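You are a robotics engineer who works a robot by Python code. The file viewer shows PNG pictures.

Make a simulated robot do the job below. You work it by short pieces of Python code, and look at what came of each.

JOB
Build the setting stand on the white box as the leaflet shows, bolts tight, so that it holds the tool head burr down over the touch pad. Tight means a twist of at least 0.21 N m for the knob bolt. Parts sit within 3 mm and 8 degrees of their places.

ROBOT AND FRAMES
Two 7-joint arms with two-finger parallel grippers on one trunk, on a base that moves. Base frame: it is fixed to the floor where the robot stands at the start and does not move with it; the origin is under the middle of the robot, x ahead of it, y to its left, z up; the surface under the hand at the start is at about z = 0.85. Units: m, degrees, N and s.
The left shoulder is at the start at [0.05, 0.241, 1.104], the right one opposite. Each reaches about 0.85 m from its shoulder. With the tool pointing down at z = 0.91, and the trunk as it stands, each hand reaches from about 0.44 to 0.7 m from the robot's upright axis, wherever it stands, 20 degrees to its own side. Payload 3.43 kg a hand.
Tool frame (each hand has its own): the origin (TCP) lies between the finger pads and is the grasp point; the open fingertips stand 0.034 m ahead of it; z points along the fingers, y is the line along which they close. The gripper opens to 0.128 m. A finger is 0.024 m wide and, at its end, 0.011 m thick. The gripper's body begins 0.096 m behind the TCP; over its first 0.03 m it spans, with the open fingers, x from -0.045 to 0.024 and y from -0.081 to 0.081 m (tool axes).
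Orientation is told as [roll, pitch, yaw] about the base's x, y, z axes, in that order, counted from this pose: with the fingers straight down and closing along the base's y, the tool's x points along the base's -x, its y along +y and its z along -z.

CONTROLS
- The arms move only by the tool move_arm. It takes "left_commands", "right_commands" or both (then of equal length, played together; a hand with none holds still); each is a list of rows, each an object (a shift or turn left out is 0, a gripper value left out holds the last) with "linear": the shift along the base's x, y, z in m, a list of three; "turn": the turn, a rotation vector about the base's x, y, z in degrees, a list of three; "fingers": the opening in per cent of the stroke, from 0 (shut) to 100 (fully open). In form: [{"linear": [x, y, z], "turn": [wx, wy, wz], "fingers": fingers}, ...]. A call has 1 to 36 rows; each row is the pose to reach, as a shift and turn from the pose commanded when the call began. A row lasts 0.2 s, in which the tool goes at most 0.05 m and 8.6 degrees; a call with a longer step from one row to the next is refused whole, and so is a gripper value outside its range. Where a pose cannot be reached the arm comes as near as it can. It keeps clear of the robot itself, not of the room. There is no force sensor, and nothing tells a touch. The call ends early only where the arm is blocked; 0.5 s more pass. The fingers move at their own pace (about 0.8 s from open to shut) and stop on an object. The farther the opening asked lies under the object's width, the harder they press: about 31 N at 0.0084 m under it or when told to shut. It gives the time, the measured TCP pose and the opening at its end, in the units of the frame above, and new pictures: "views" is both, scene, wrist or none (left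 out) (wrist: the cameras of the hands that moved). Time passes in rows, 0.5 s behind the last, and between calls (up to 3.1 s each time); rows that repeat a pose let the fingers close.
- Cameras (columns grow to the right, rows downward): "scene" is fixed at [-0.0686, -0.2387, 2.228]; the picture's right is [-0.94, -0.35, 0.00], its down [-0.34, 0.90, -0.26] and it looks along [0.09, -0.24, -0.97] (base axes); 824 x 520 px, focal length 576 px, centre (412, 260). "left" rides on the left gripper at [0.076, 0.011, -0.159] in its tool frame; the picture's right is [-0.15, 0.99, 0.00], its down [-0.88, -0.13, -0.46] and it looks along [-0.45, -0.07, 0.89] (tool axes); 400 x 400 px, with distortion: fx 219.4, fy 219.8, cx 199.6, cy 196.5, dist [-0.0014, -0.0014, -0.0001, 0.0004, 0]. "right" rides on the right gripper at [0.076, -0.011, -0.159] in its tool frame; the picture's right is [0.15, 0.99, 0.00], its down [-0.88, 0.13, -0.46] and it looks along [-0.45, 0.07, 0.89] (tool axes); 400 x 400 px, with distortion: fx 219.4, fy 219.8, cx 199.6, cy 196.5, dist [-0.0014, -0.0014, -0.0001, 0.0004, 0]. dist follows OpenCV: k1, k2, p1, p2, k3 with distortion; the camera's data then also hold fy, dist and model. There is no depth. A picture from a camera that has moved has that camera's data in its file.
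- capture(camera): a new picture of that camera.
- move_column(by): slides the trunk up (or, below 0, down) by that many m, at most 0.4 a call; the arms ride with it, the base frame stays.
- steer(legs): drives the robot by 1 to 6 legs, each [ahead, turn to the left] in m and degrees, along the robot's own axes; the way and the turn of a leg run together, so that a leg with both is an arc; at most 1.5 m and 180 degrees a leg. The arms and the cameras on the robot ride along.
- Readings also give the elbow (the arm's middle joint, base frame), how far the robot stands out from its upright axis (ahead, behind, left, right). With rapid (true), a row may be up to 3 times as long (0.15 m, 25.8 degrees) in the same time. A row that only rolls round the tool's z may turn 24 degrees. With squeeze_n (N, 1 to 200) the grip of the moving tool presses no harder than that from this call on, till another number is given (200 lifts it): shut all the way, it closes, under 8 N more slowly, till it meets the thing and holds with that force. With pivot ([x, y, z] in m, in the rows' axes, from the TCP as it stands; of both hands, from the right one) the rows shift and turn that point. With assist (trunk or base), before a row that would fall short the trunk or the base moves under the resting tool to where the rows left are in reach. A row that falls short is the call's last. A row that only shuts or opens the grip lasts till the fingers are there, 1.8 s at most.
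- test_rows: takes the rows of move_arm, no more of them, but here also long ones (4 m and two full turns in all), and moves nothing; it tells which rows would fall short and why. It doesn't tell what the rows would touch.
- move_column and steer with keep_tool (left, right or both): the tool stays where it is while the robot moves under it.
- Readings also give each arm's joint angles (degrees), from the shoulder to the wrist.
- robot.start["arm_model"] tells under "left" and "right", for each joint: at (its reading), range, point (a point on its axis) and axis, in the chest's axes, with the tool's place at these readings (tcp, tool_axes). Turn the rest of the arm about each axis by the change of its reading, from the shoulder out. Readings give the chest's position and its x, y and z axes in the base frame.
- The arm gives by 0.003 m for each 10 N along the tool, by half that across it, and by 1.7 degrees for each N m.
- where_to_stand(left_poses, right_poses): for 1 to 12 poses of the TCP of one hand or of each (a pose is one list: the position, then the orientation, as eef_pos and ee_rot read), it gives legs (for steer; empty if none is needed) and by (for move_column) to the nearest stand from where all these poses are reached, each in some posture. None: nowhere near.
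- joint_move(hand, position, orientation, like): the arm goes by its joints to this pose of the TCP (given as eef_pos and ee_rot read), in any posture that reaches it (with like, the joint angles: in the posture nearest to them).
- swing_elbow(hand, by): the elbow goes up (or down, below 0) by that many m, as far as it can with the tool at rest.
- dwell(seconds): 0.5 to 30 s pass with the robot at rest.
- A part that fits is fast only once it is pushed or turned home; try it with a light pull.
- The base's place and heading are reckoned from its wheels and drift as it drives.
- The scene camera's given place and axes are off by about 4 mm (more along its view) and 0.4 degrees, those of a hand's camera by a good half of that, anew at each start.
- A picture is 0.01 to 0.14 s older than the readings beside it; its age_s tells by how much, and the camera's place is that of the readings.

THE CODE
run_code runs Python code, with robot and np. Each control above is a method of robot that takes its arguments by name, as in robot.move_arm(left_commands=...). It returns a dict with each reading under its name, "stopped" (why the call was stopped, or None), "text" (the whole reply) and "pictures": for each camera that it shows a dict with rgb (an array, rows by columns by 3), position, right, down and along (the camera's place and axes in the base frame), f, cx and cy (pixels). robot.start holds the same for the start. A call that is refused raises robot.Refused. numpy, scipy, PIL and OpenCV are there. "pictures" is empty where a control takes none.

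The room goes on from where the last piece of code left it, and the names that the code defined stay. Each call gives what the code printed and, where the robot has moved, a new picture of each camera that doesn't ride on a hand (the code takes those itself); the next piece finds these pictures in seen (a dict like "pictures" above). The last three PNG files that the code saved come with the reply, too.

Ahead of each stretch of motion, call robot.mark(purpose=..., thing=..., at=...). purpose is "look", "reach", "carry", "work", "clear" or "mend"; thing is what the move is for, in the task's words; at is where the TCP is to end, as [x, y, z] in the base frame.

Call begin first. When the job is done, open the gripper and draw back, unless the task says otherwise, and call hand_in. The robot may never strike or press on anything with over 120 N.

Request:
begin()

```text
The code runs in /workdir/runs/start0.
time_s: 0.0
left_eef_pos: [0.3689, -0.0508, 1.1949]
left_ee_rot: [0.0, 0.0, 0.1]
left_width: 0.128
left_joint angles: [127.3, -3.1, -75.9, 62.2, -59.4, 115.2, -103.0]
left_elbow: [0.2911, 0.2036, 1.2958]
right_eef_pos: [0.2836, -0.3363, 1.2018]
right_ee_rot: [0.2, 0.1, 0.2]
right_width: 0.1279
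right_joint angles: [1.5, 126.4, 40.4, 101.2, -40.8, 114.5, -144.1]
right_elbow: [0.0605, -0.4827, 1.2984]
trunk travel left (down, up): [-0.275, 0.126]
robot x, y, heading: [-0.0002, -0.0029, -0.2]
stands out: [0.414, 0.28, 0.294, 0.557]
chest position: [-0.0004, -0.0002, 1.1037]
chest axes: [[1.0, 0.0, 0.0], [0.0, 1.0, 0.0], [0.0, 0.0, 1.0]]
at 0 s; pictures: scene
```

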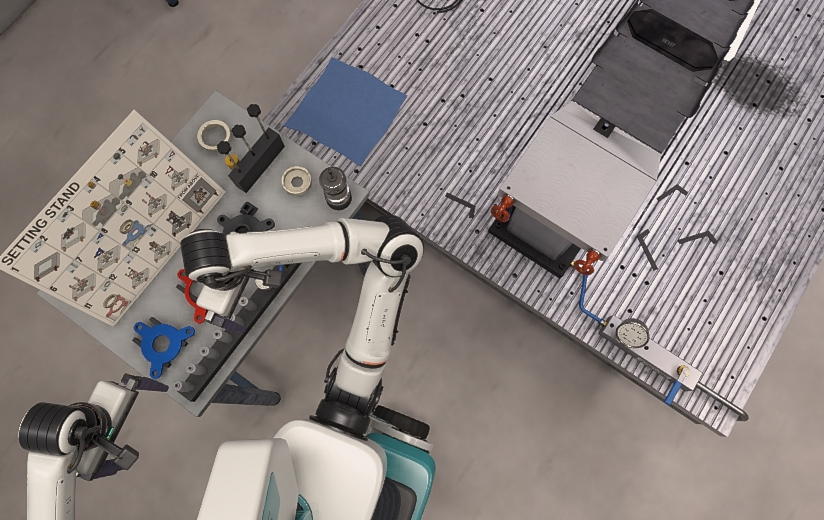

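```python
from PIL import Image
import cv2, json
print(robot.start.keys())
for k,v in robot.start.items():
    if k not in('pictures','text'): print(k, v)
def save(p,name,scale=1,box=None):
    im=Image.fromarray(p['rgb'] if isinstance(p,dict) else p)
    if box: im=im.crop(box)
    if scale!=1: im=im.resize((int(im.width*scale),int(im.height*scale)),Image.BICUBIC)
    im.save(name)
s=robot.capture(camera='scene')
print(s.keys())
P={}
for c in ['scene','left','right']:
    r=robot.capture(camera=c); P[c]=r['pictures'][c]
    print({k:v for k,v in P[c].items() if k!='rgb'})
save(P['scene'],'s.png',3.5,(0,80,400,430))
save(P['left'],'l.png',2.5)
save(P['right'],'r.png',2.5)
```

```text
dict_keys(['stopped', 'text', 'time_s', 'left_eef_pos', 'left_ee_rot', 'left_width', 'left_joint angles', 'left_elbow', 'right_eef_pos', 'right_ee_rot', 'right_width', 'right_joint angles', 'right_elbow', 'trunk travel left (down, up)', 'robot x, y, heading', 'stands out', 'chest position', 'chest axes', 'pictures', 'arm_model'])
stopped None
time_s 0.0
left_eef_pos [0.3689, -0.0508, 1.1949]
left_ee_rot [0.0, 0.0, 0.1]
left_width 0.128
left_joint angles [127.3, -3.1, -75.9, 62.2, -59.4, 115.2, -103.0]
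left_elbow [0.2911, 0.2036, 1.2958]
right_eef_pos [0.2836, -0.3363, 1.2018]
right_ee_rot [0.2, 0.1, 0.2]
right_width 0.1279
right_joint angles [1.5, 126.4, 40.4, 101.2, -40.8, 114.5, -144.1]
right_elbow [0.0605, -0.4827, 1.2984]
trunk travel left (down, up) [-0.275, 0.126]
robot x, y, heading [-0.0002, -0.0029, -0.2]
stands out [0.414, 0.28, 0.294, 0.557]
chest position [-0.0004, -0.0002, 1.1037]
chest axes [[1.0, 0.0, 0.0], [0.0, 1.0, 0.0], [0.0, 0.0, 1.0]]
arm_model {'left': {'at': [127.32, -3.06, -75.93, 62.24, -59.44, 115.16, -102.96], 'range': [[-66.0, 170.0], [-23.0, 147.0], [-147.0, 147.0], [2.0, 144.0], [-164.0, 164.0], [-115.0, 115.0], [-172.0, 172.0]], 'point': [[0.05, 0.1768, 0.0], [0.05, 0.2412, 0.0], [0.1239, 0.2362, 0.0563], [0.2924, 0.2052, 0.1909], [0.3277, 0.1286, 0.2409], [0.3691, -0.0513, 0.3277], [0.3691, -0.0513, 0.2727]], 'axis': [[0.0, -1.0, 0.0], [-0.6062, 0.0, 0.7953], [-0.7942, 0.0534, -0.6053], [0.5777, -0.2428, -0.7793], [-0.2029, 0.882, -0.4253], [0.9745, 0.2242, 0.0001], [-0.0001, 0.0001, 1.0]], 'slides': [False, False, False, False, False, False, False], 'tcp': [0.3691, -0.0513, 0.0917], 'tool_axes': [[-1.0, 0.0, -0.0001], [0.0, 1.0, -0.0001], [0.0001, -0.0001, -1.0]]}, 'right': {'at': [1.53, 126.43, 40.36, 101.17, -40.79, 114.55, -144.13], 'range': [[-66.0, 170.0], [-23.0, 147.0], [-147.0, 147.0], [2.0, 144.0], [-164.0, 164.0], [-115.0, 115.0], [-172.0, 172.0]], 'point': [[0.05, -0.1767, 0.0], [0.05, -0.2411, 0.0], [0.0485, -0.316, 0.0552], [0.06, -0.4829, 0.1949], [0.1333, -0.446, 0.2485], [0.2836, -0.3372, 0.3334], [0.2836, -0.3371, 0.2784]], 'axis': [[0.0, -1.0, 0.0], [-0.9996, 0.0, -0.0267], [-0.0159, -0.8045, 0.5937], [-0.6637, 0.4526, 0.5955], [0.7367, 0.5332, 0.4159], [-0.587, 0.8096, 0.002], [-0.0008, 0.0019, -1.0]], 'slides': [False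, False, False, False, False, False, False], 'tcp': [0.2835, -0.3368, 0.0974], 'tool_axes': [[-1.0, -0.0013, 0.0008], [-0.0013, 1.0, 0.0019], [-0.0008, 0.0019, -1.0]]}}
dict_keys(['stopped', 'text', 'taken', 'pictures'])
{'position': array([-0.0686, -0.2387,  2.228 ]), 'right': array([-0.9352, -0.3542,  0.    ]), 'down': array([-0.3422,  0.9036, -0.2577]), 'along': array([ 0.0913, -0.241 , -0.9662]), 'f': 576.1, 'cx': 412.0, 'cy': 260.0, 'age_s': 0.072}
{'position': array([ 0.2929, -0.0401,  1.3537]), 'right': array([ 1.447e-01,  9.894e-01, -3.000e-04]), 'down': array([ 0.88  , -0.1286,  0.4572]), 'along': array([ 0.4524, -0.0665, -0.8894]), 'f': 219.4, 'cx': 199.6, 'cy': 196.5, 'fy': 219.8, 'dist': array([-0.0014, -0.0014, -0.0001,  0.0004,  0.    ]), 'model': 'radial', 'age_s': 0.046}
{'position': array([ 0.2071, -0.3488,  1.3594]), 'right': array([-0.1463,  0.9892,  0.0018]), 'down': array([0.8805, 0.1294, 0.456 ]), 'along': array([ 0.4509,  0.0683, -0.8899]), 'f': 219.4, 'cx': 199.6, 'cy': 196.5, 'fy': 219.8, 'dist': array([-0.0014, -0.0014, -0.0001,  0.0004,  0.    ]), 'model': 'radial', 'age_s': 0.049}
at 0 s; pictures: s.png, l.png, r.png
```

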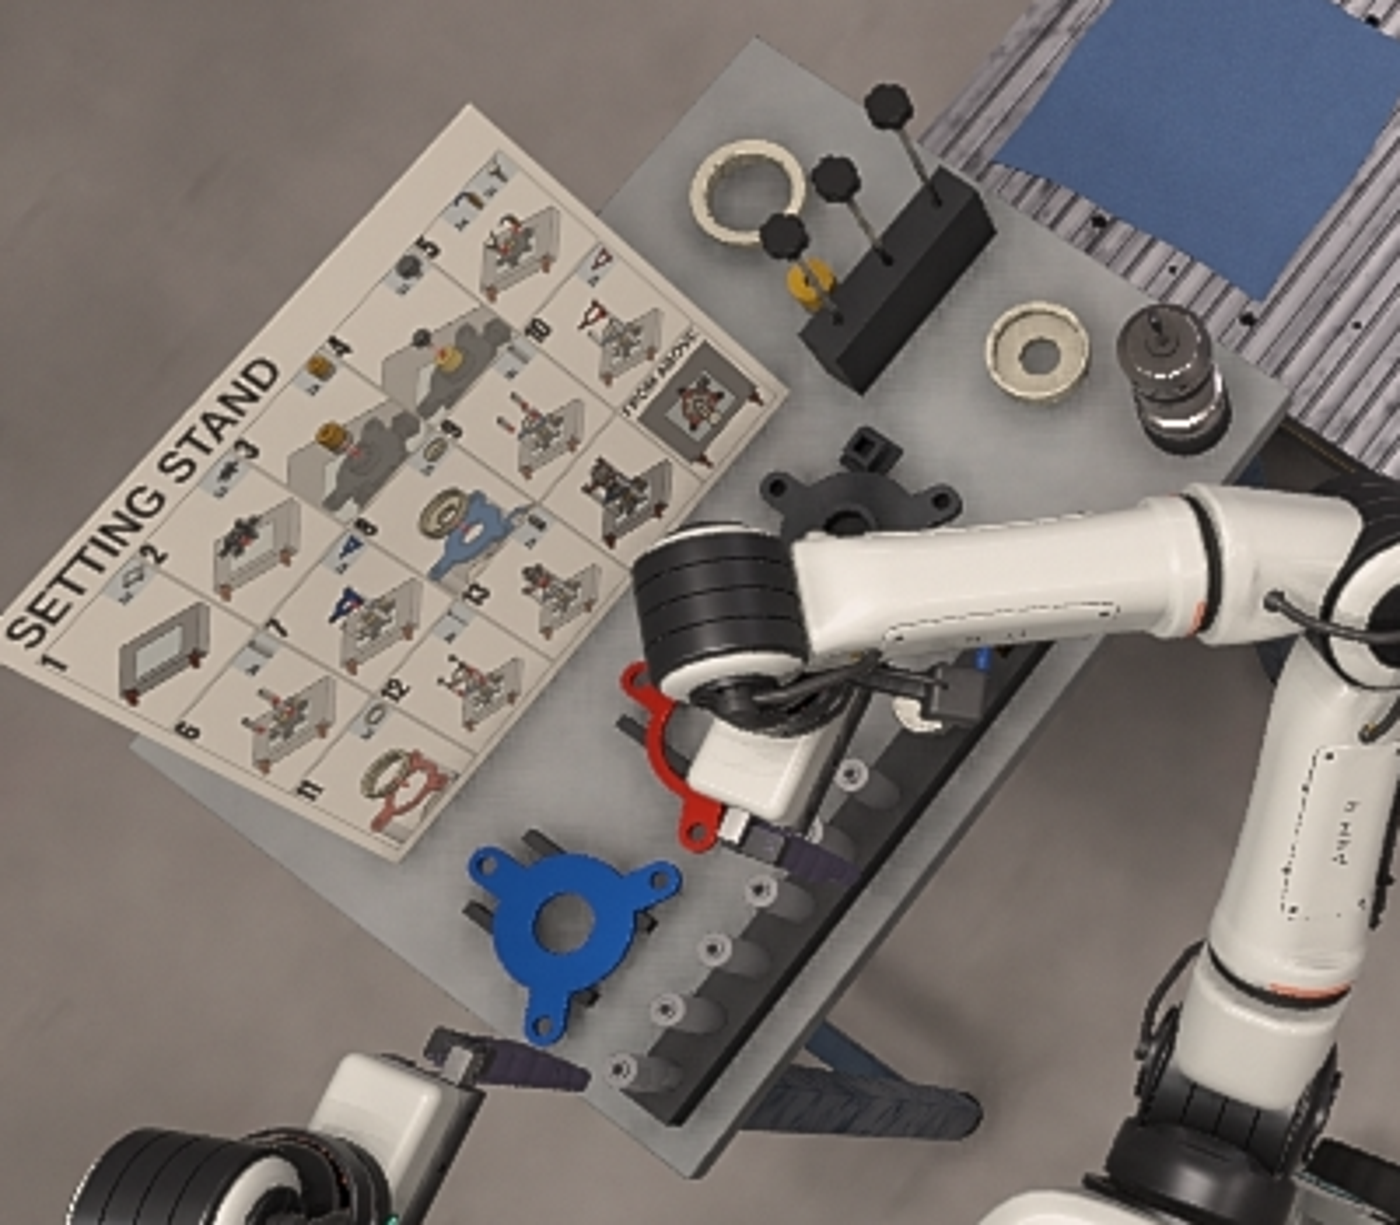

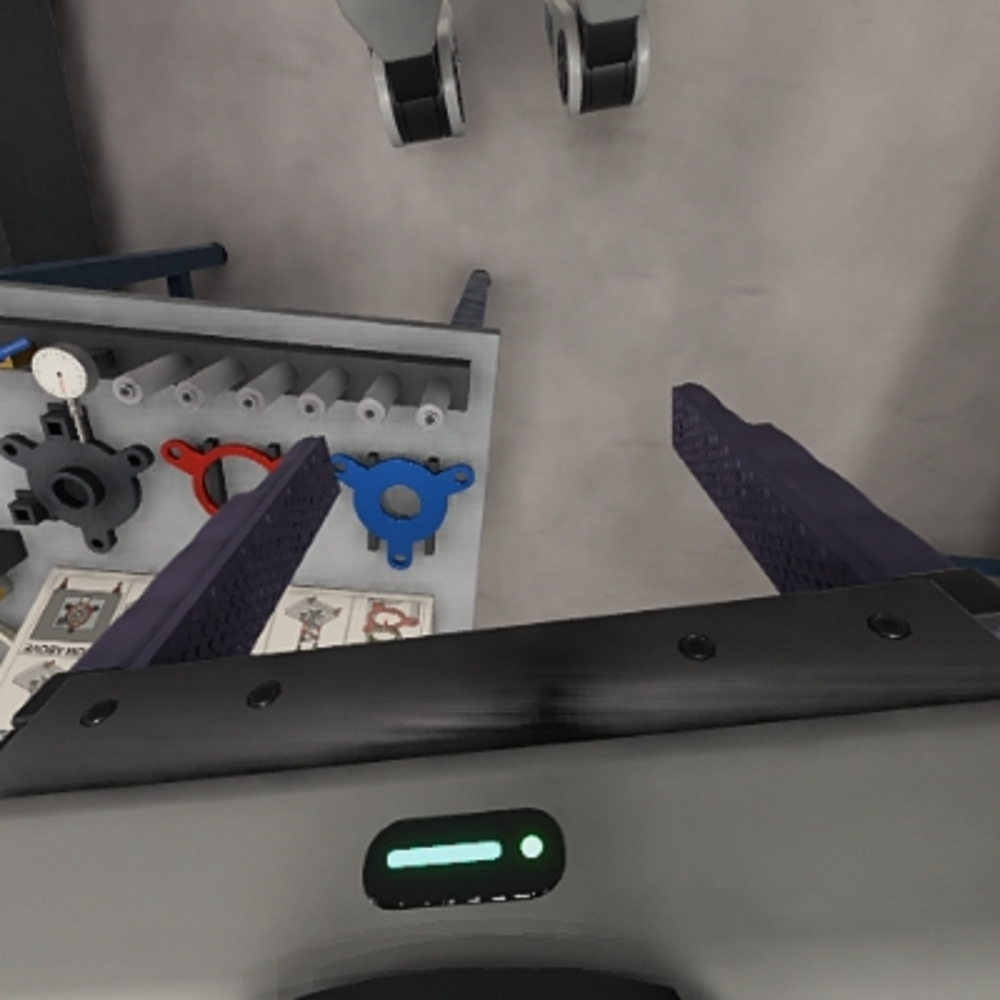

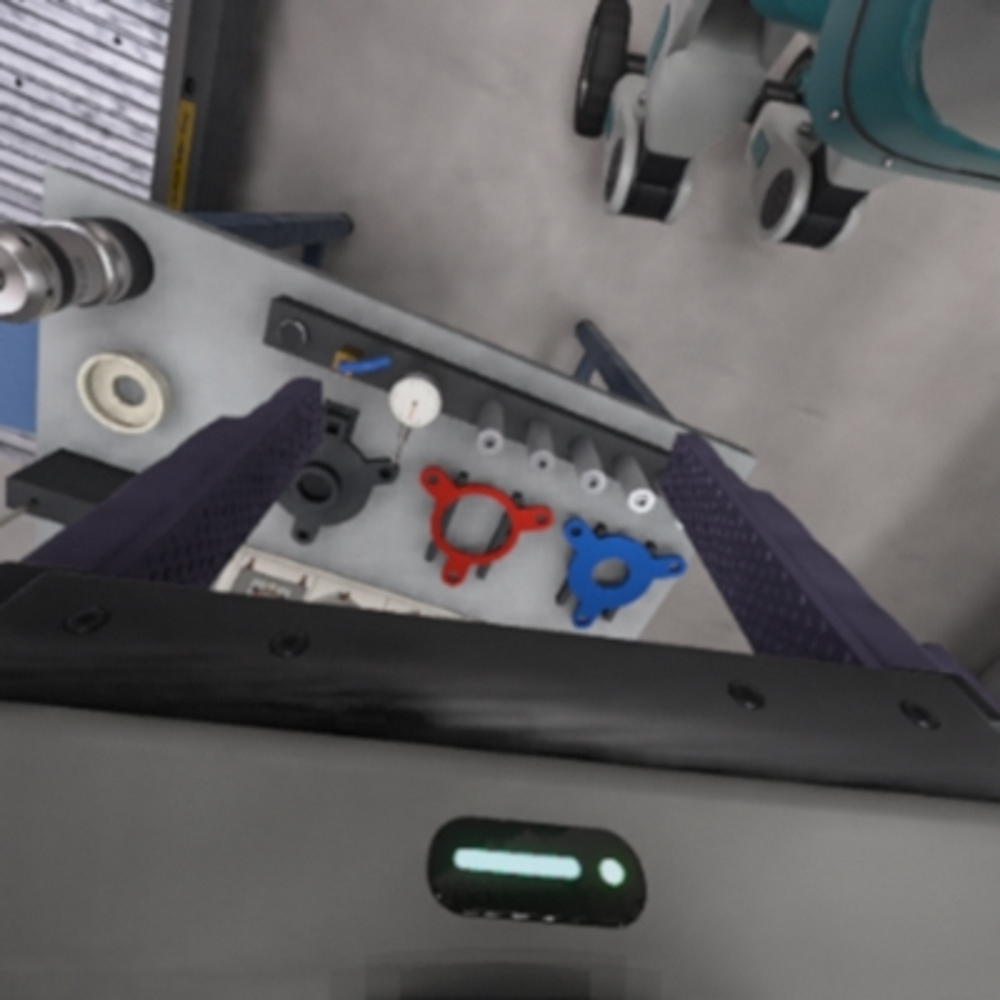

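```python
def ray(p,u,v):
    f=p['f']; fy=p.get('fy',f)
    x=(u-p['cx'])/f; y=(v-p['cy'])/fy
    if 'dist' in p:
        K=np.array([[f,0,p['cx']],[0,fy,p['cy']],[0,0,1]])
        x,y=cv2.undistortPoints(np.array([[[u,v]]],float),K,np.array(p['dist'],float))[0,0]
    d=np.array(p['along'])+x*np.array(p['right'])+y*np.array(p['down'])
    return np.array(p['position']),d/np.linalg.norm(d)
def onz(p,u,v,z):
    o,d=ray(p,u,v); return o+d*(z-o[2])/d[2]
def proj(p,X):
    X=np.atleast_2d(np.array(X,float))-np.array(p['position'])
    c=np.stack([X@p['right'],X@p['down'],X@p['along']],-1)
    x=c[...,0]/c[...,2]; y=c[...,1]/c[...,2]
    if 'dist' in p:
        k1,k2,p1,p2,k3=p['dist']; r2=x*x+y*y; g=1+k1*r2+k2*r2*r2
        x,y=x*g+2*p1*x*y+p2*(r2+2*x*x), y*g+p1*(r2+2*y*y)+2*p2*x*y
    return np.stack([p['cx']+p['f']*x,p['cy']+p.get('fy',p['f'])*y],-1)
def tri(obs):
    A=np.zeros((3,3));b=np.zeros(3);R=[]
    for p,u,v in obs:
        o,d=ray(p,u,v);M=np.eye(3)-np.outer(d,d);A+=M;b+=M@o;R.append((o,M))
    X=np.linalg.solve(A,b)
    return X,[float(np.linalg.norm(M@(X-o))) for o,M in R]
# average several scene frames
fr=[robot.capture(camera='scene')['pictures']['scene']['rgb'].astype(float) for i in range(8)]
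avg=np.mean(fr,0).astype(np.uint8)
S0=dict(P['scene']);S0['rgb']=avg
src=np.float32([[-2,268],[134.5,109.5],[225.5,191],[114,325.5]])
dst=np.float32([[0,0],[1400,0],[1400,1000],[0,1000]])
H=cv2.getPerspectiveTransform(src,dst)
save(cv2.warpPerspective(avg,H,(1400,1000),flags=cv2.INTER_LANCZOS4),'leaf.png')
save(avg,'box.png',4,(430,60,760,340))
```

```text
at 0 s; pictures: leaf.png, box.png
```

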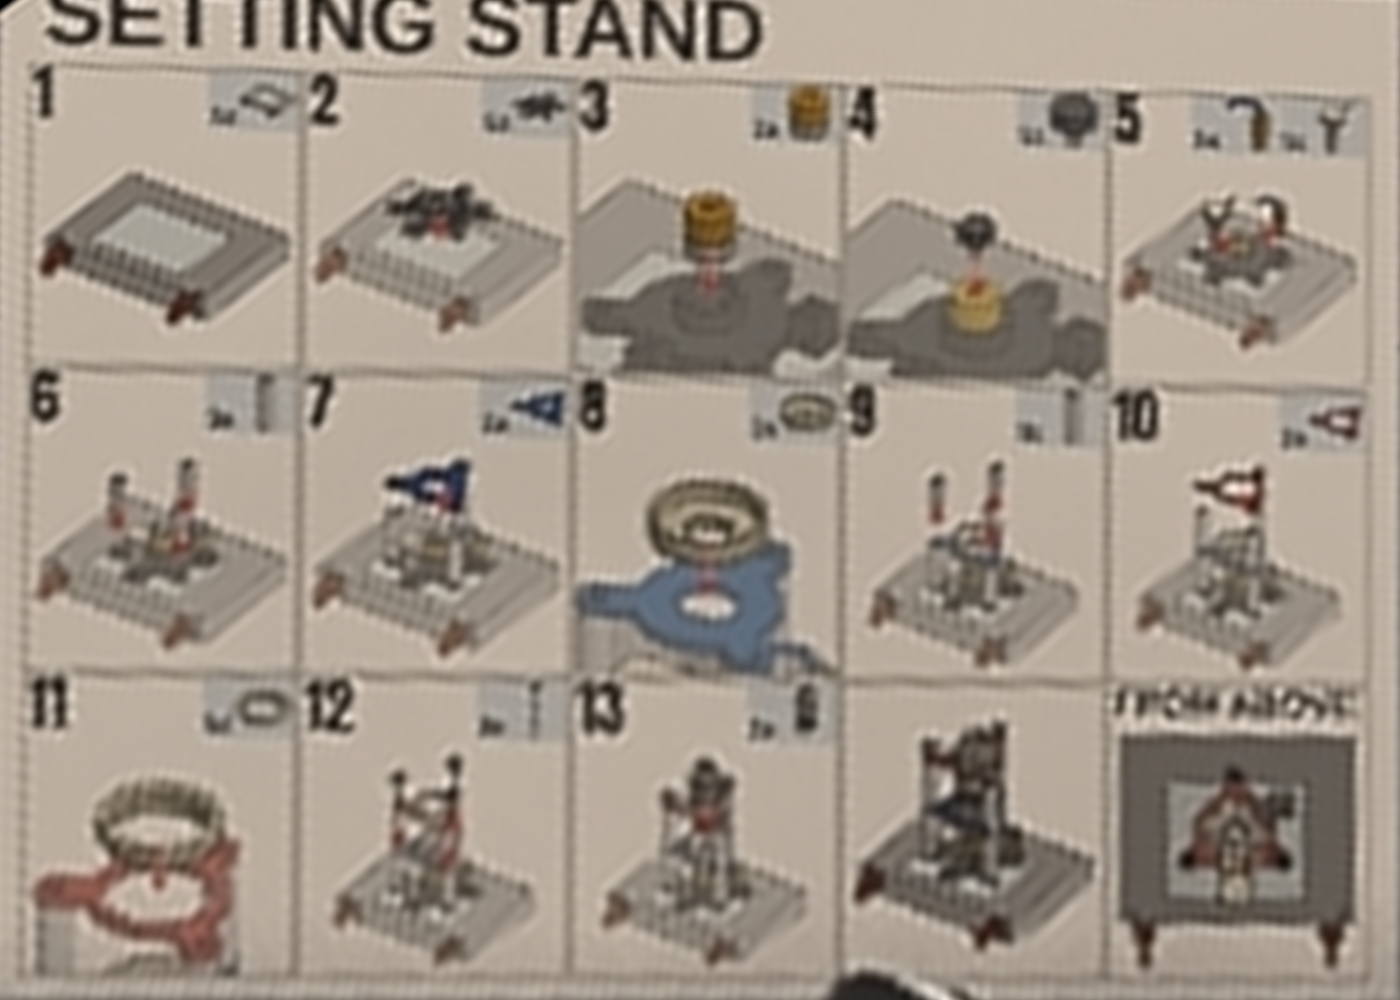

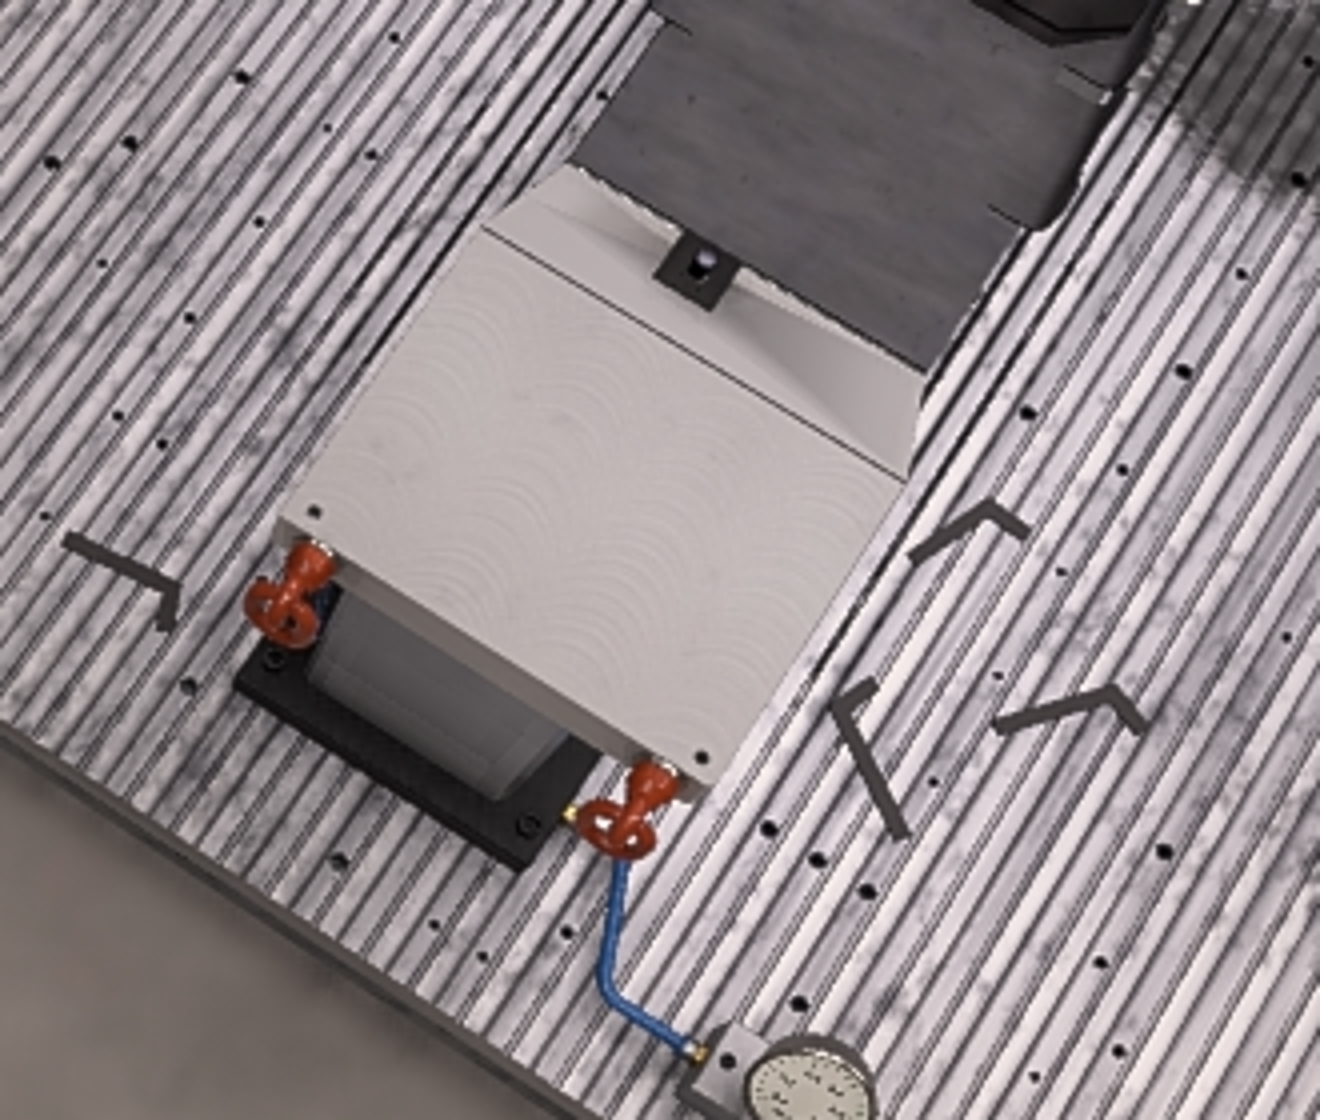

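```python
np.set_printoptions(precision=4,suppress=True,linewidth=160)
L0=P['left'];R0=P['right']
def z35(u,v): return (u/3.5, v/3.5+80)
def z25(u,v): return (u/2.5, v/2.5)
print('blue centre',tri([(S0,*z35(563,922)),(L0,*z25(400,500)),(R0,*z25(610,571))]))
print('table corner',tri([(S0,*z35(695,1172)),(L0,*z25(499,334)),(R0,*z25(756,457))]))
print('spacer1',tri([(S0,*z35(621,1070)),(L0,*z25(430,415))]))
print('spacer2',tri([(S0,*z35(667,1010)),(L0,*z25(371,411))]))
print('base centre',tri([(L0,*z25(73,489)),(R0,*z25(316,484))]))
print('cup',tri([(S0,*z35(1038,350)),(R0,*z25(122,392))]))
for n,(u,v) in dict(l1=(134.5,109.5),l2=(225.5,191),l3=(114,245+80),l4=(-2,268),t1=z35(757,37),t2=z35(1290,385),t3=z35(695,1172),t4=z35(132,745)).items(): print(n,onz(S0,u,v,0.85))
def z4(u,v): return (430+u/4,60+v/4)
for z in (0.85,0.95,1.0,1.05):
  print(z,[onz(S0,*z4(u,v),z)[:2] for u,v in [(278,518),(708,785),(907,482),(483,228)]])
for z in (0.75,0.8,0.85):
  print('big table',z,[onz(S0,u,v,z)[:2] for u,v in [(368,198),(727,432),(370,0),(824,270)]])
```

```text
blue centre (array([ 0.5387, -0.1773,  0.8648]), [0.003247705544561657, 0.0015276834161704691, 0.0019259450222877594])
table corner (array([ 0.3918, -0.0574,  0.8466]), [0.003838230324297724, 0.0026149239087606495, 0.002086134679578517])
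spacer1 (array([ 0.4255, -0.1133,  0.953 ]), [0.001366238379393561, 0.0013662383793936247])
spacer2 (array([ 0.4147, -0.1565,  0.9555]), [0.000993358082373882, 0.000993358082373739])
base centre (array([ 0.4743, -0.4929,  0.8705]), [0.0009083055818799159, 0.0009083055818801121])
cup (array([ 0.4075, -0.6714,  0.8658]), [0.0013944245373587881, 0.001394424537358837])
l1 [ 0.899  -0.7085  0.85  ]
l2 [ 0.5723 -0.5843  0.85  ]
l3 [ 0.6741 -0.1775  0.85  ]
l4 [ 1.0093 -0.2016  0.85  ]
t1 [ 0.7201 -0.8367  0.85  ]
t2 [ 0.2312 -0.7164  0.85  ]
t3 [ 0.3916 -0.0616  0.85  ]
t4 [ 0.8858 -0.1816  0.85  ]
0.85 [array([-0.0817, -0.8364]), array([-0.3872, -0.7627]), array([-0.4518, -1.003 ]), array([-0.1434, -1.0796])]
0.95 [array([-0.0807, -0.793 ]), array([-0.3641, -0.7247]), array([-0.424 , -0.9475]), array([-0.138 , -1.0186])]
1.0 [array([-0.0802, -0.7713]), array([-0.3525, -0.7057]), array([-0.4101, -0.9198]), array([-0.1353, -0.9881])]
1.05 [array([-0.0798, -0.7496]), array([-0.341 , -0.6867]), array([-0.3962, -0.8921]), array([-0.1326, -0.9576])]
big table 0.75 [array([ 0.2457, -0.7288]), array([-0.8085, -0.4723]), array([ 0.4773, -1.3221]), array([-0.957 , -0.9675])]
big table 0.8 [array([ 0.235 , -0.7122]), array([-0.7835, -0.4644]), array([ 0.4588, -1.2854]), array([-0.9269, -0.9428])]
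big table 0.85 [array([ 0.2244, -0.6956]), array([-0.7585, -0.4565]), array([ 0.4404, -1.2488]), array([-0.8969, -0.9182])]
at 0 s; pictures: none, as the robot has not moved
```

```python
import time
print([m for m in dir(robot) if not m.startswith('_')])
def cap(c,n=4):
    ps=[robot.capture(camera=c)['pictures'][c] for i in range(n)]
    p=dict(ps[-1]); p['rgb']=np.mean([q['rgb'].astype(float) for q in ps],0).round().astype(np.uint8); return p
L0=cap('left',8);R0=cap('right',8)
print('leaf corner',tri([(S0,225.5,191),(L0,*z25(55,570))]))
print('leaf corner',tri([(S0,114,325.5),(L0,*z25(437,597))]))
save(L0,'l.png',6,(0,100,210,300))
save(R0,'r.png',5,(0,60,300,270))
save(S0,'s.png',8,(185,90,365,240))
```

```text
['Refused', 'start']
leaf corner (array([ 0.5746, -0.5847,  0.8483]), [0.0013394158311391432, 0.001339415831139263])
leaf corner (array([ 0.6874, -0.1742,  0.8284]), [0.002281729269093814, 0.0022817292690939044])
at 0 s; pictures: l.png, r.png, s.png
```

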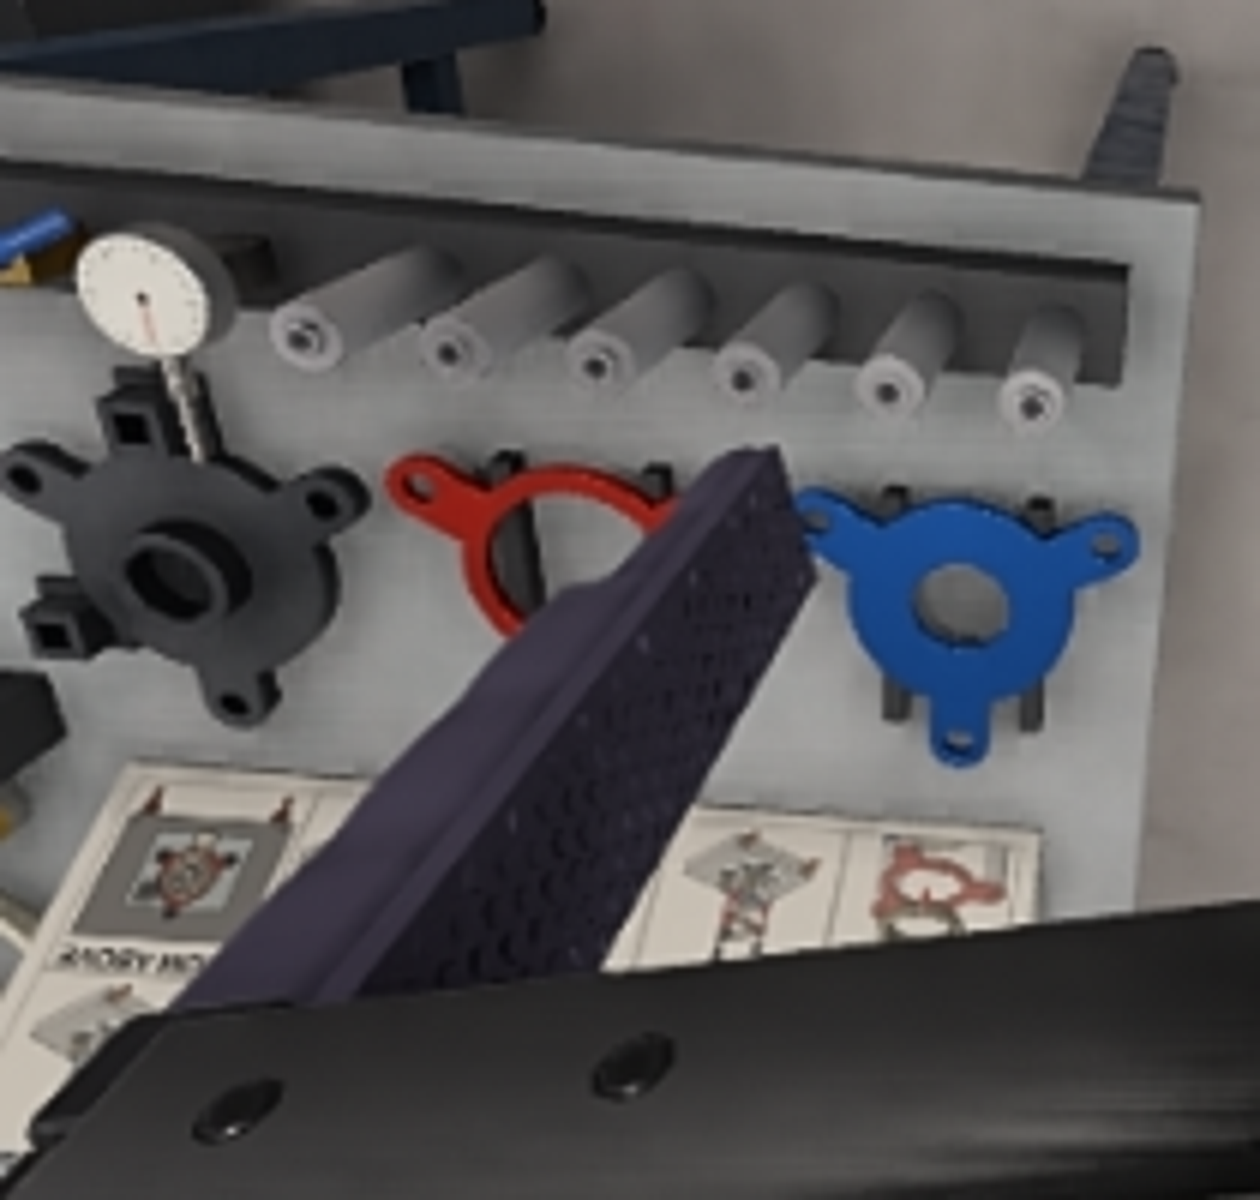

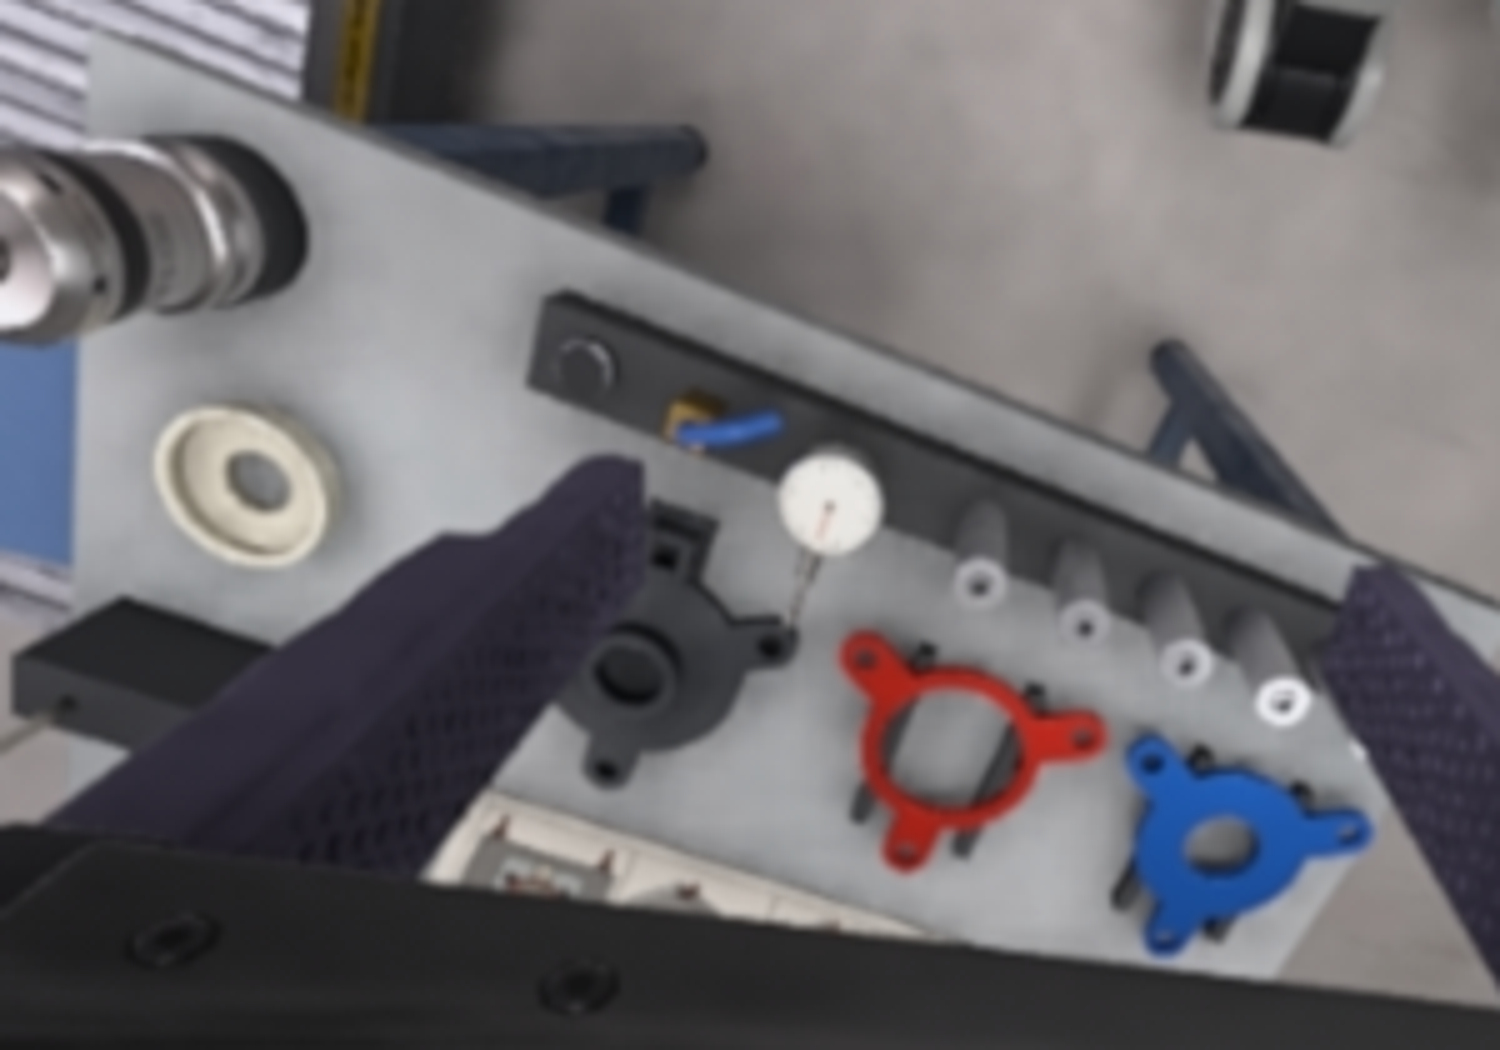

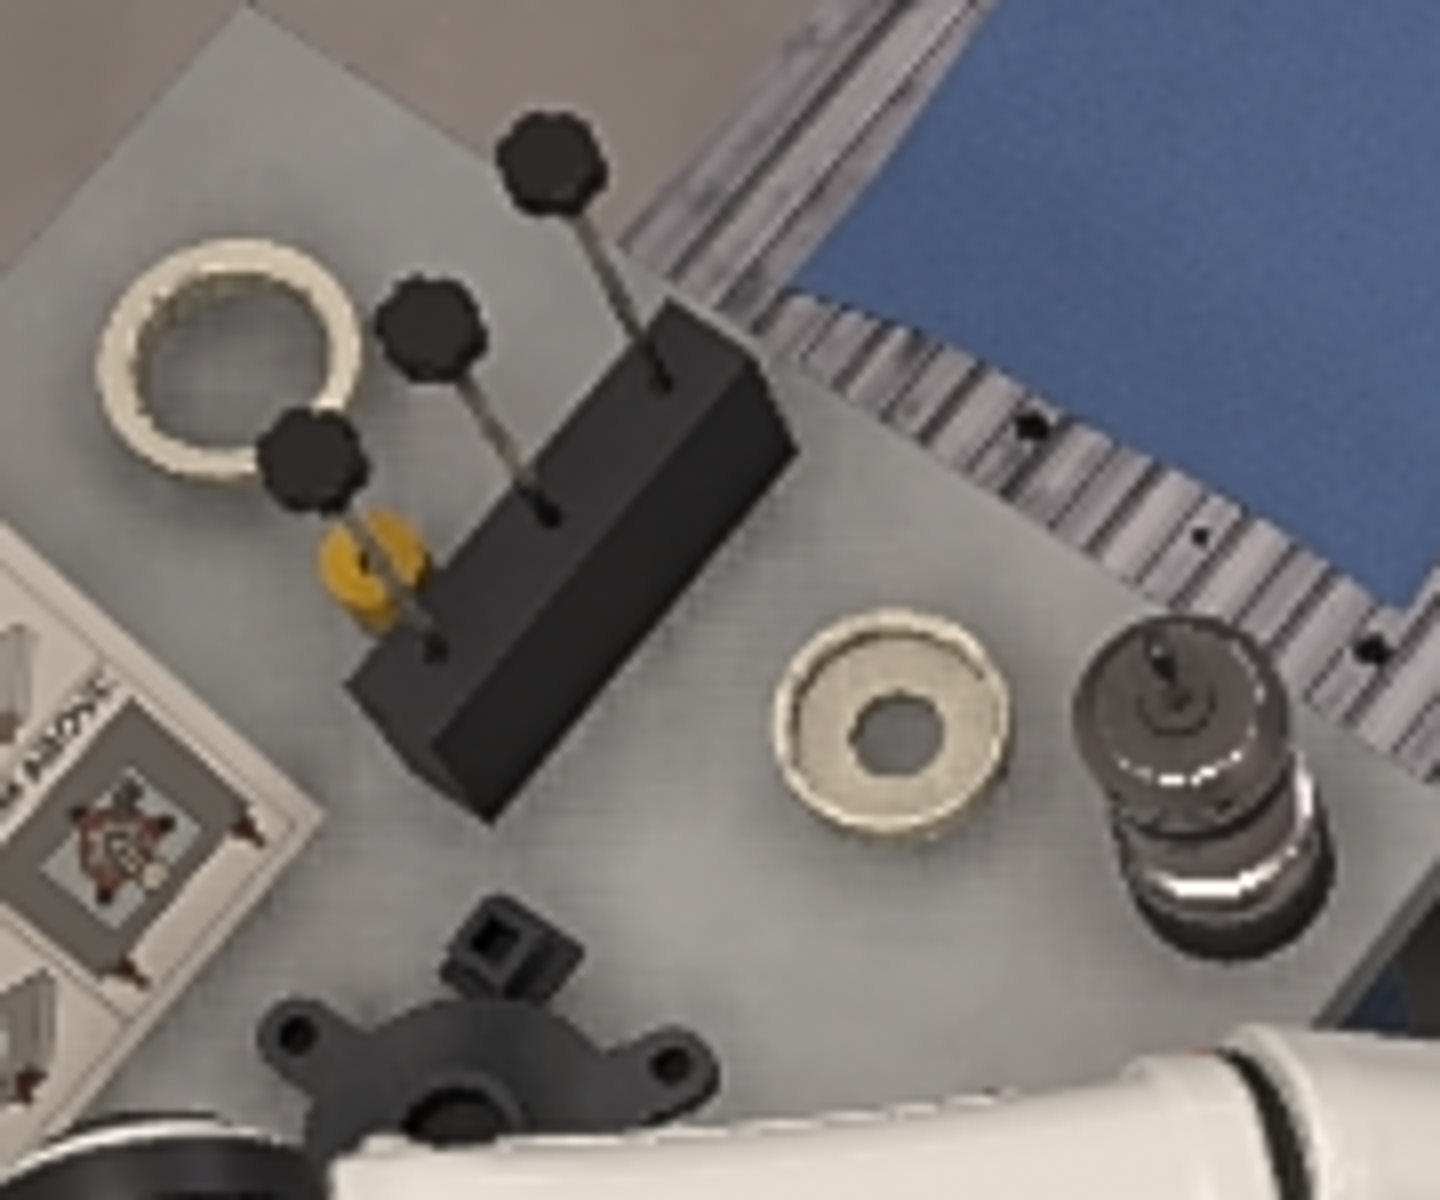

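```python
from scipy.spatial.transform import Rotation as Rot
from scipy.optimize import least_squares
TH=np.radians(-13.8); E1=np.array([np.cos(TH),np.sin(TH),0]);E2=np.array([-np.sin(TH),np.cos(TH),0]);EZ=np.array([0,0,1.])
RM=np.stack([E1,E2,EZ],1)
def room(X): return np.array(X)@RM
def base(X): return RM@np.array(X,float)
for n,p,uv,z in [('caster R',L0,z25(428,143),0.06),('caster L',L0,z25(610,108),0.06),('casterR',R0,z25(645,218),0.06),('wheel',R0,z25(588,135),0.09),('wheel',R0,z25(610,0),0.09),('teal',R0,z25(830,125),0.3),('leg1',L0,z25(482,273),0.0),('leg1s',S0,(278,398),0.0),('leg2',L0,z25(222,248),0.0),('leg2r',R0,z25(350,217),0.0),('leg1r',R0,z25(582,325),0.0),('dark',L0,z25(105,250),0),('darkr',R0,z25(243,130),0),('darkr2',R0,z25(265,0),0)]:
    X=onz(p,*uv,z);print(n,X,room(X))
# big table edge height: edge line in scene and right camera
def plane(p,a,b):
    o,d1=ray(p,*a);_,d2=ray(p,*b);n=np.cross(d1,d2);return n/np.linalg.norm(n),o
n1,o1=plane(S0,(368,198),(727,432))
for uv in [z25(172,0),z25(152,200)]:
    o,d=ray(R0,*uv);t=((o1-o)@n1)/(d@n1);print(o+t*d,room(o+t*d))
save(R0,'r.png',2.5)
save(S0,'s.png',4,(200,330,480,520))
```

```text
caster R [ 0.1563 -0.1644  0.06  ] [ 0.191  -0.1223  0.06  ]
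caster L [0.151  0.1991 0.06  ] [0.0992 0.2294 0.06  ]
casterR [ 0.1769 -0.0378  0.06  ] [0.1808 0.0055 0.06  ]
wheel [ 0.0529 -0.1937  0.09  ] [ 0.0976 -0.1755  0.09  ]
wheel [-0.1521 -0.1995  0.09  ] [-0.1001 -0.23    0.09  ]
teal [0.0072 0.1657 0.3   ] [-0.0325  0.1626  0.3   ]
leg1 [ 0.4172 -0.0984  0.    ] [0.4286 0.0039 0.    ]
leg1s [ 0.4231 -0.1133  0.    ] [ 0.4379 -0.0091  0.    ]
leg2 [ 0.2795 -0.6724  0.    ] [ 0.4318 -0.5863  0.    ]
leg2r [ 0.269  -0.6714  0.    ] [ 0.4214 -0.5879  0.    ]
leg1r [ 0.4219 -0.1123  0.    ] [ 0.4365 -0.0084  0.    ]
dark [ 0.2445 -0.9371  0.    ] [ 0.461  -0.8517  0.    ]
darkr [ 0.1381 -0.8963  0.    ] [ 0.3479 -0.8375  0.    ]
darkr2 [-0.0814 -0.8419  0.    ] [ 0.1217 -0.837   0.    ]
[ 0.058  -0.7282  0.5889] [ 0.2301 -0.6934  0.5889]
[ 0.2592 -0.7788  0.5832] [ 0.4375 -0.6945  0.5832]
at 0 s; pictures: r.png, s.png
```

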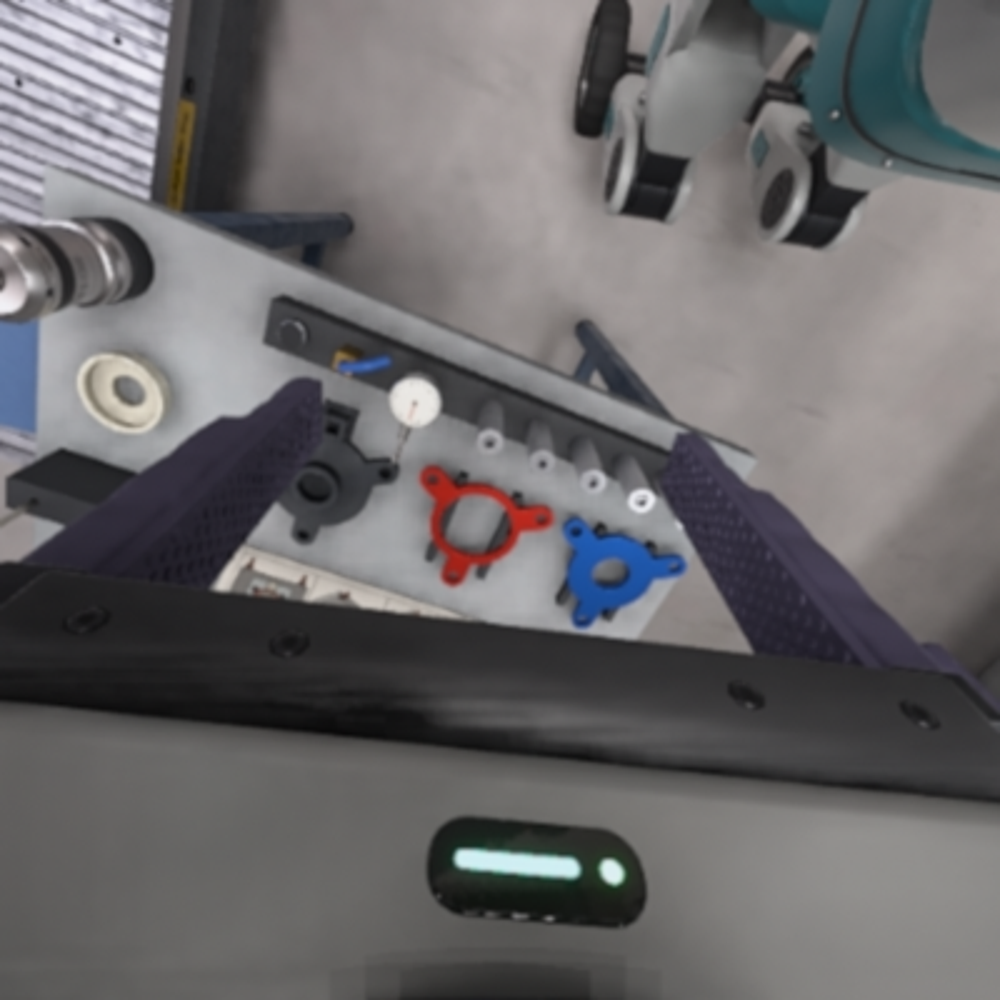

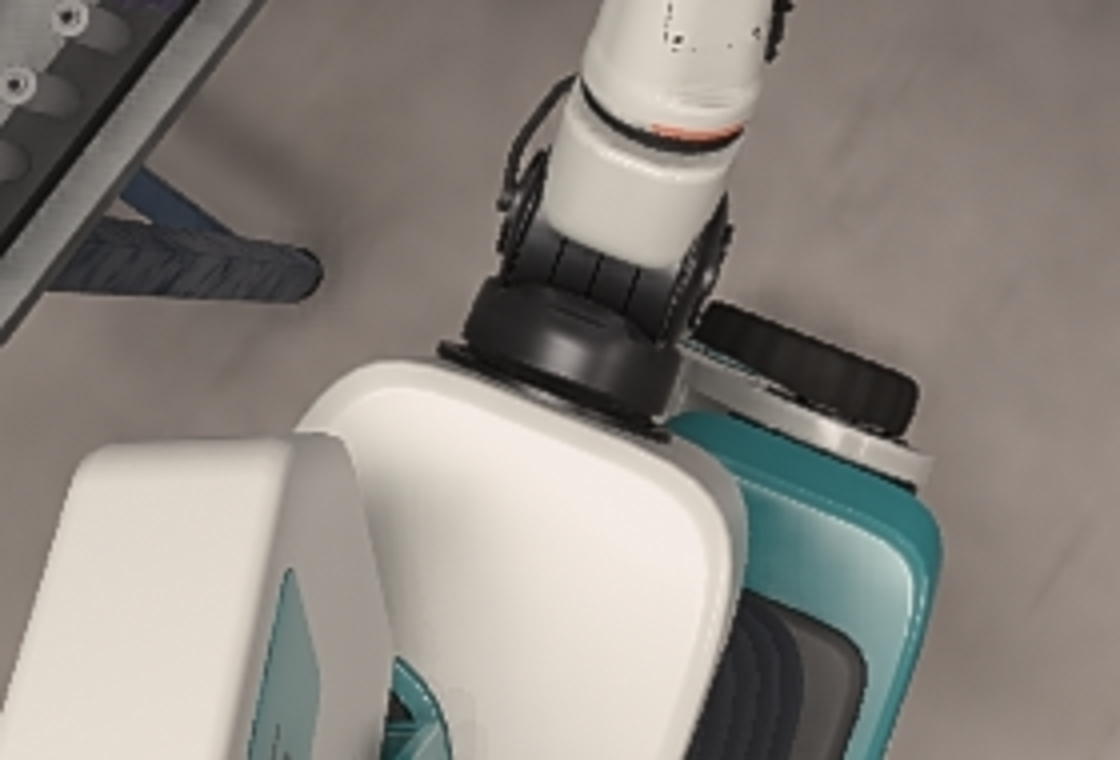

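```python
AM=robot.start['arm_model']
def fk(h,q,full=False):
    m=AM[h];R=np.eye(3);t=np.zeros(3);pts=[];axs=[]
    for i in range(7):
        a=np.array(m['axis'][i]);a/=np.linalg.norm(a);p=np.array(m['point'][i])
        pts.append(R@p+t);axs.append(R@a)
        Ri=Rot.from_rotvec(a*np.radians(q[i]-m['at'][i])).as_matrix()
        t=t+R@(p-Ri@p);R=R@Ri
    T=R@np.array(m['tcp'])+t;O=R@np.array(m['tool_axes']).T
    return (T,O,np.array(pts),np.array(axs)) if full else (T,O)
R_DOWN=np.diag([-1.,1,-1])
def ori(rpy): return Rot.from_euler('xyz',rpy,degrees=True).as_matrix()@R_DOWN
def rpy(R): return Rot.from_matrix(R@R_DOWN.T).as_euler('xyz',degrees=True)
def ik(h,T,O,q0,it=60,marg=3):
    lo,hi=np.array(AM[h]['range']).T;lo=lo+marg;hi=hi-marg;q=np.clip(np.array(q0,float),lo,hi)
    for k in range(it):
        t,o,p,a=fk(h,q,True)
        e=np.r_[T-t,0.3*Rot.from_matrix(O@o.T).as_rotvec()]
        if np.linalg.norm(e)<2e-4: break
        J=np.vstack([np.cross(a,t-p).T,0.3*a.T]);w=np.ones(7)
        for _ in range(3):
            Jw=J*w;dq=np.degrees(Jw.T@np.linalg.solve(Jw@Jw.T+1e-4*np.eye(6),e))
            bad=((q<=lo)&(dq<0))|((q>=hi)&(dq>0))
            if not bad.any():break
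            w[bad]=0
        dq*=min(1,20/max(1e-9,abs(dq).max()));q=np.clip(q+dq,lo,hi)
    return q,np.linalg.norm(e)
def Rz(d): return Rot.from_euler('z',d,degrees=True).as_matrix()
def to_chest(Xr,yawr,st):
    # room pose -> chest frame for stand st=(x',y',heading',chest z)
    R=Rz(st[2]).T
    return R@(np.array(Xr)-[st[0],st[1],st[3]]), R@Rz(yawr)@R_DOWN
rng=np.random.default_rng(0)
def sols(h,T,O,n=12):
    lo,hi=np.array(AM[h]['range']).T;out=[]
    for i in range(n):
        q,e=ik(h,T,O,rng.uniform(lo,hi))
        if e<1e-3: out.append(q)
    return out
parts=dict(base=(0.578,-0.366,0.87),pad=(0.44,-0.42,0.89),nozzle=(0.44,-0.37,0.9),dial=(0.44,-0.3,0.92),sp1=(0.44,-0.23,0.94),sp6=(0.44,-0.009,0.94),red=(0.565,-0.2,0.88),blue=(0.565,-0.044,0.88),cup=(0.555,-0.555,0.88),bolt=(0.67,-0.6,1.07),boltup=(0.67,-0.6,1.17),yellow=(0.73,-0.52,0.88),ring=(0.79,-0.57,0.88),box=(-0.04,-0.957,0.88),boxhi=(-0.04,-1.02,1.3))
t0=time.time()
for st in [(0.0,-0.47,-90,1.2),(0.02,-0.47,-80,1.15)]:
  print(st)
  for n,X in parts.items():
    res=[]
    for yaw in (-90,0,90,180):
        S=sols('left',*to_chest(X,yaw,st),n=6)
        res.append(len(S))
        if yaw==0: ex=S[0].round() if S else None
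    print(n,res,ex)
print(time.time()-t0)
```

```text
(0.0, -0.47, -90, 1.2)
base [5, 4, 3, 5] [ -60.    8.   89.  110. -117.  103. -155.]
pad [0, 0, 0, 0] None
nozzle [6, 5, 3, 5] [  16.  144. -133.  138.   68.   11.   79.]
dial [4, 4, 4, 4] [  -5.  121. -144.  129. -100.  -49. -113.]
sp1 [1, 4, 4, 5] [ 136.   88.   49.  117.  -89.  -84. -116.]
sp6 [2, 2, 4, 3] [ 67. 138. 144.  60.  54.  68.  87.]
red [1, 2, 2, 3] [114.  92.  80.  89. -89. -76. -91.]
blue [4, 4, 2, 3] [ 126.  144.   -2.   43.  -19. -103.  -63.]
cup [3, 5, 5, 5] [ 53.  16.  99. 123. 120. 110. 133.]
bolt [4, 4, 3, 4] [133.  28.  86.  93.  52.  73. 154.]
boltup [3, 4, 3, 2] [  63.  125.  -46.   83.  -76.  112. -123.]
yellow [5, 5, 4, 4] [ -58.  123.  -77.   79. -119.  -56.  -35.]
ring [6, 6, 5, 4] [  99.  112. -111.   56.  -86.   78. -146.]
box [0, 3, 0, 0] [ 81.   1. -93.  69.  83. -84. 158.]
boxhi [0, 0, 0, 0] None
(0.02, -0.47, -80, 1.15)
base [4, 4, 4, 3] [  17.  144. -103.  121.  155.  -22.    3.]
pad [0, 0, 0, 0] None
nozzle [0, 0, 0, 0] None
dial [4, 3, 3, 4] [ 132.   52.   64.  140. -100.  -66. -115.]
sp1 [3, 4, 2, 2] [  -6.  139. -143.  128. -125.  -46. -103.]
sp6 [3, 3, 3, 2] [  59.  116.  131.   78. -106.  -81. -108.]
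red [4, 5, 4, 4] [  -5.  123. -133.  104.   58.   49.   94.]
blue [1, 2, 4, 3] [ -46.   73. -144.   68.  105.   96.   91.]
cup [3, 4, 4, 4] [ 124.  133. -112.  129.   74. -107.   77.]
bolt [4, 4, 5, 4] [  70.  109.  -49.   93.   98. -112.   68.]
boltup [2, 4, 4, 4] [ 166.   15.  113.   80.    8.   81. -169.]
yellow [6, 5, 5, 3] [115.  36. 105.  88.  66.  63. 145.]
ring [6, 3, 4, 5] [ 79.  37.  90.  66. -79. -93. -23.]
box [1, 2, 1, 1] [  97.  -20. -111.   50.  111.  -77.  146.]
boxhi [0, 0, 0, 0] None
6.876870393753052
at 0 s; pictures: none, as the robot has not moved
```

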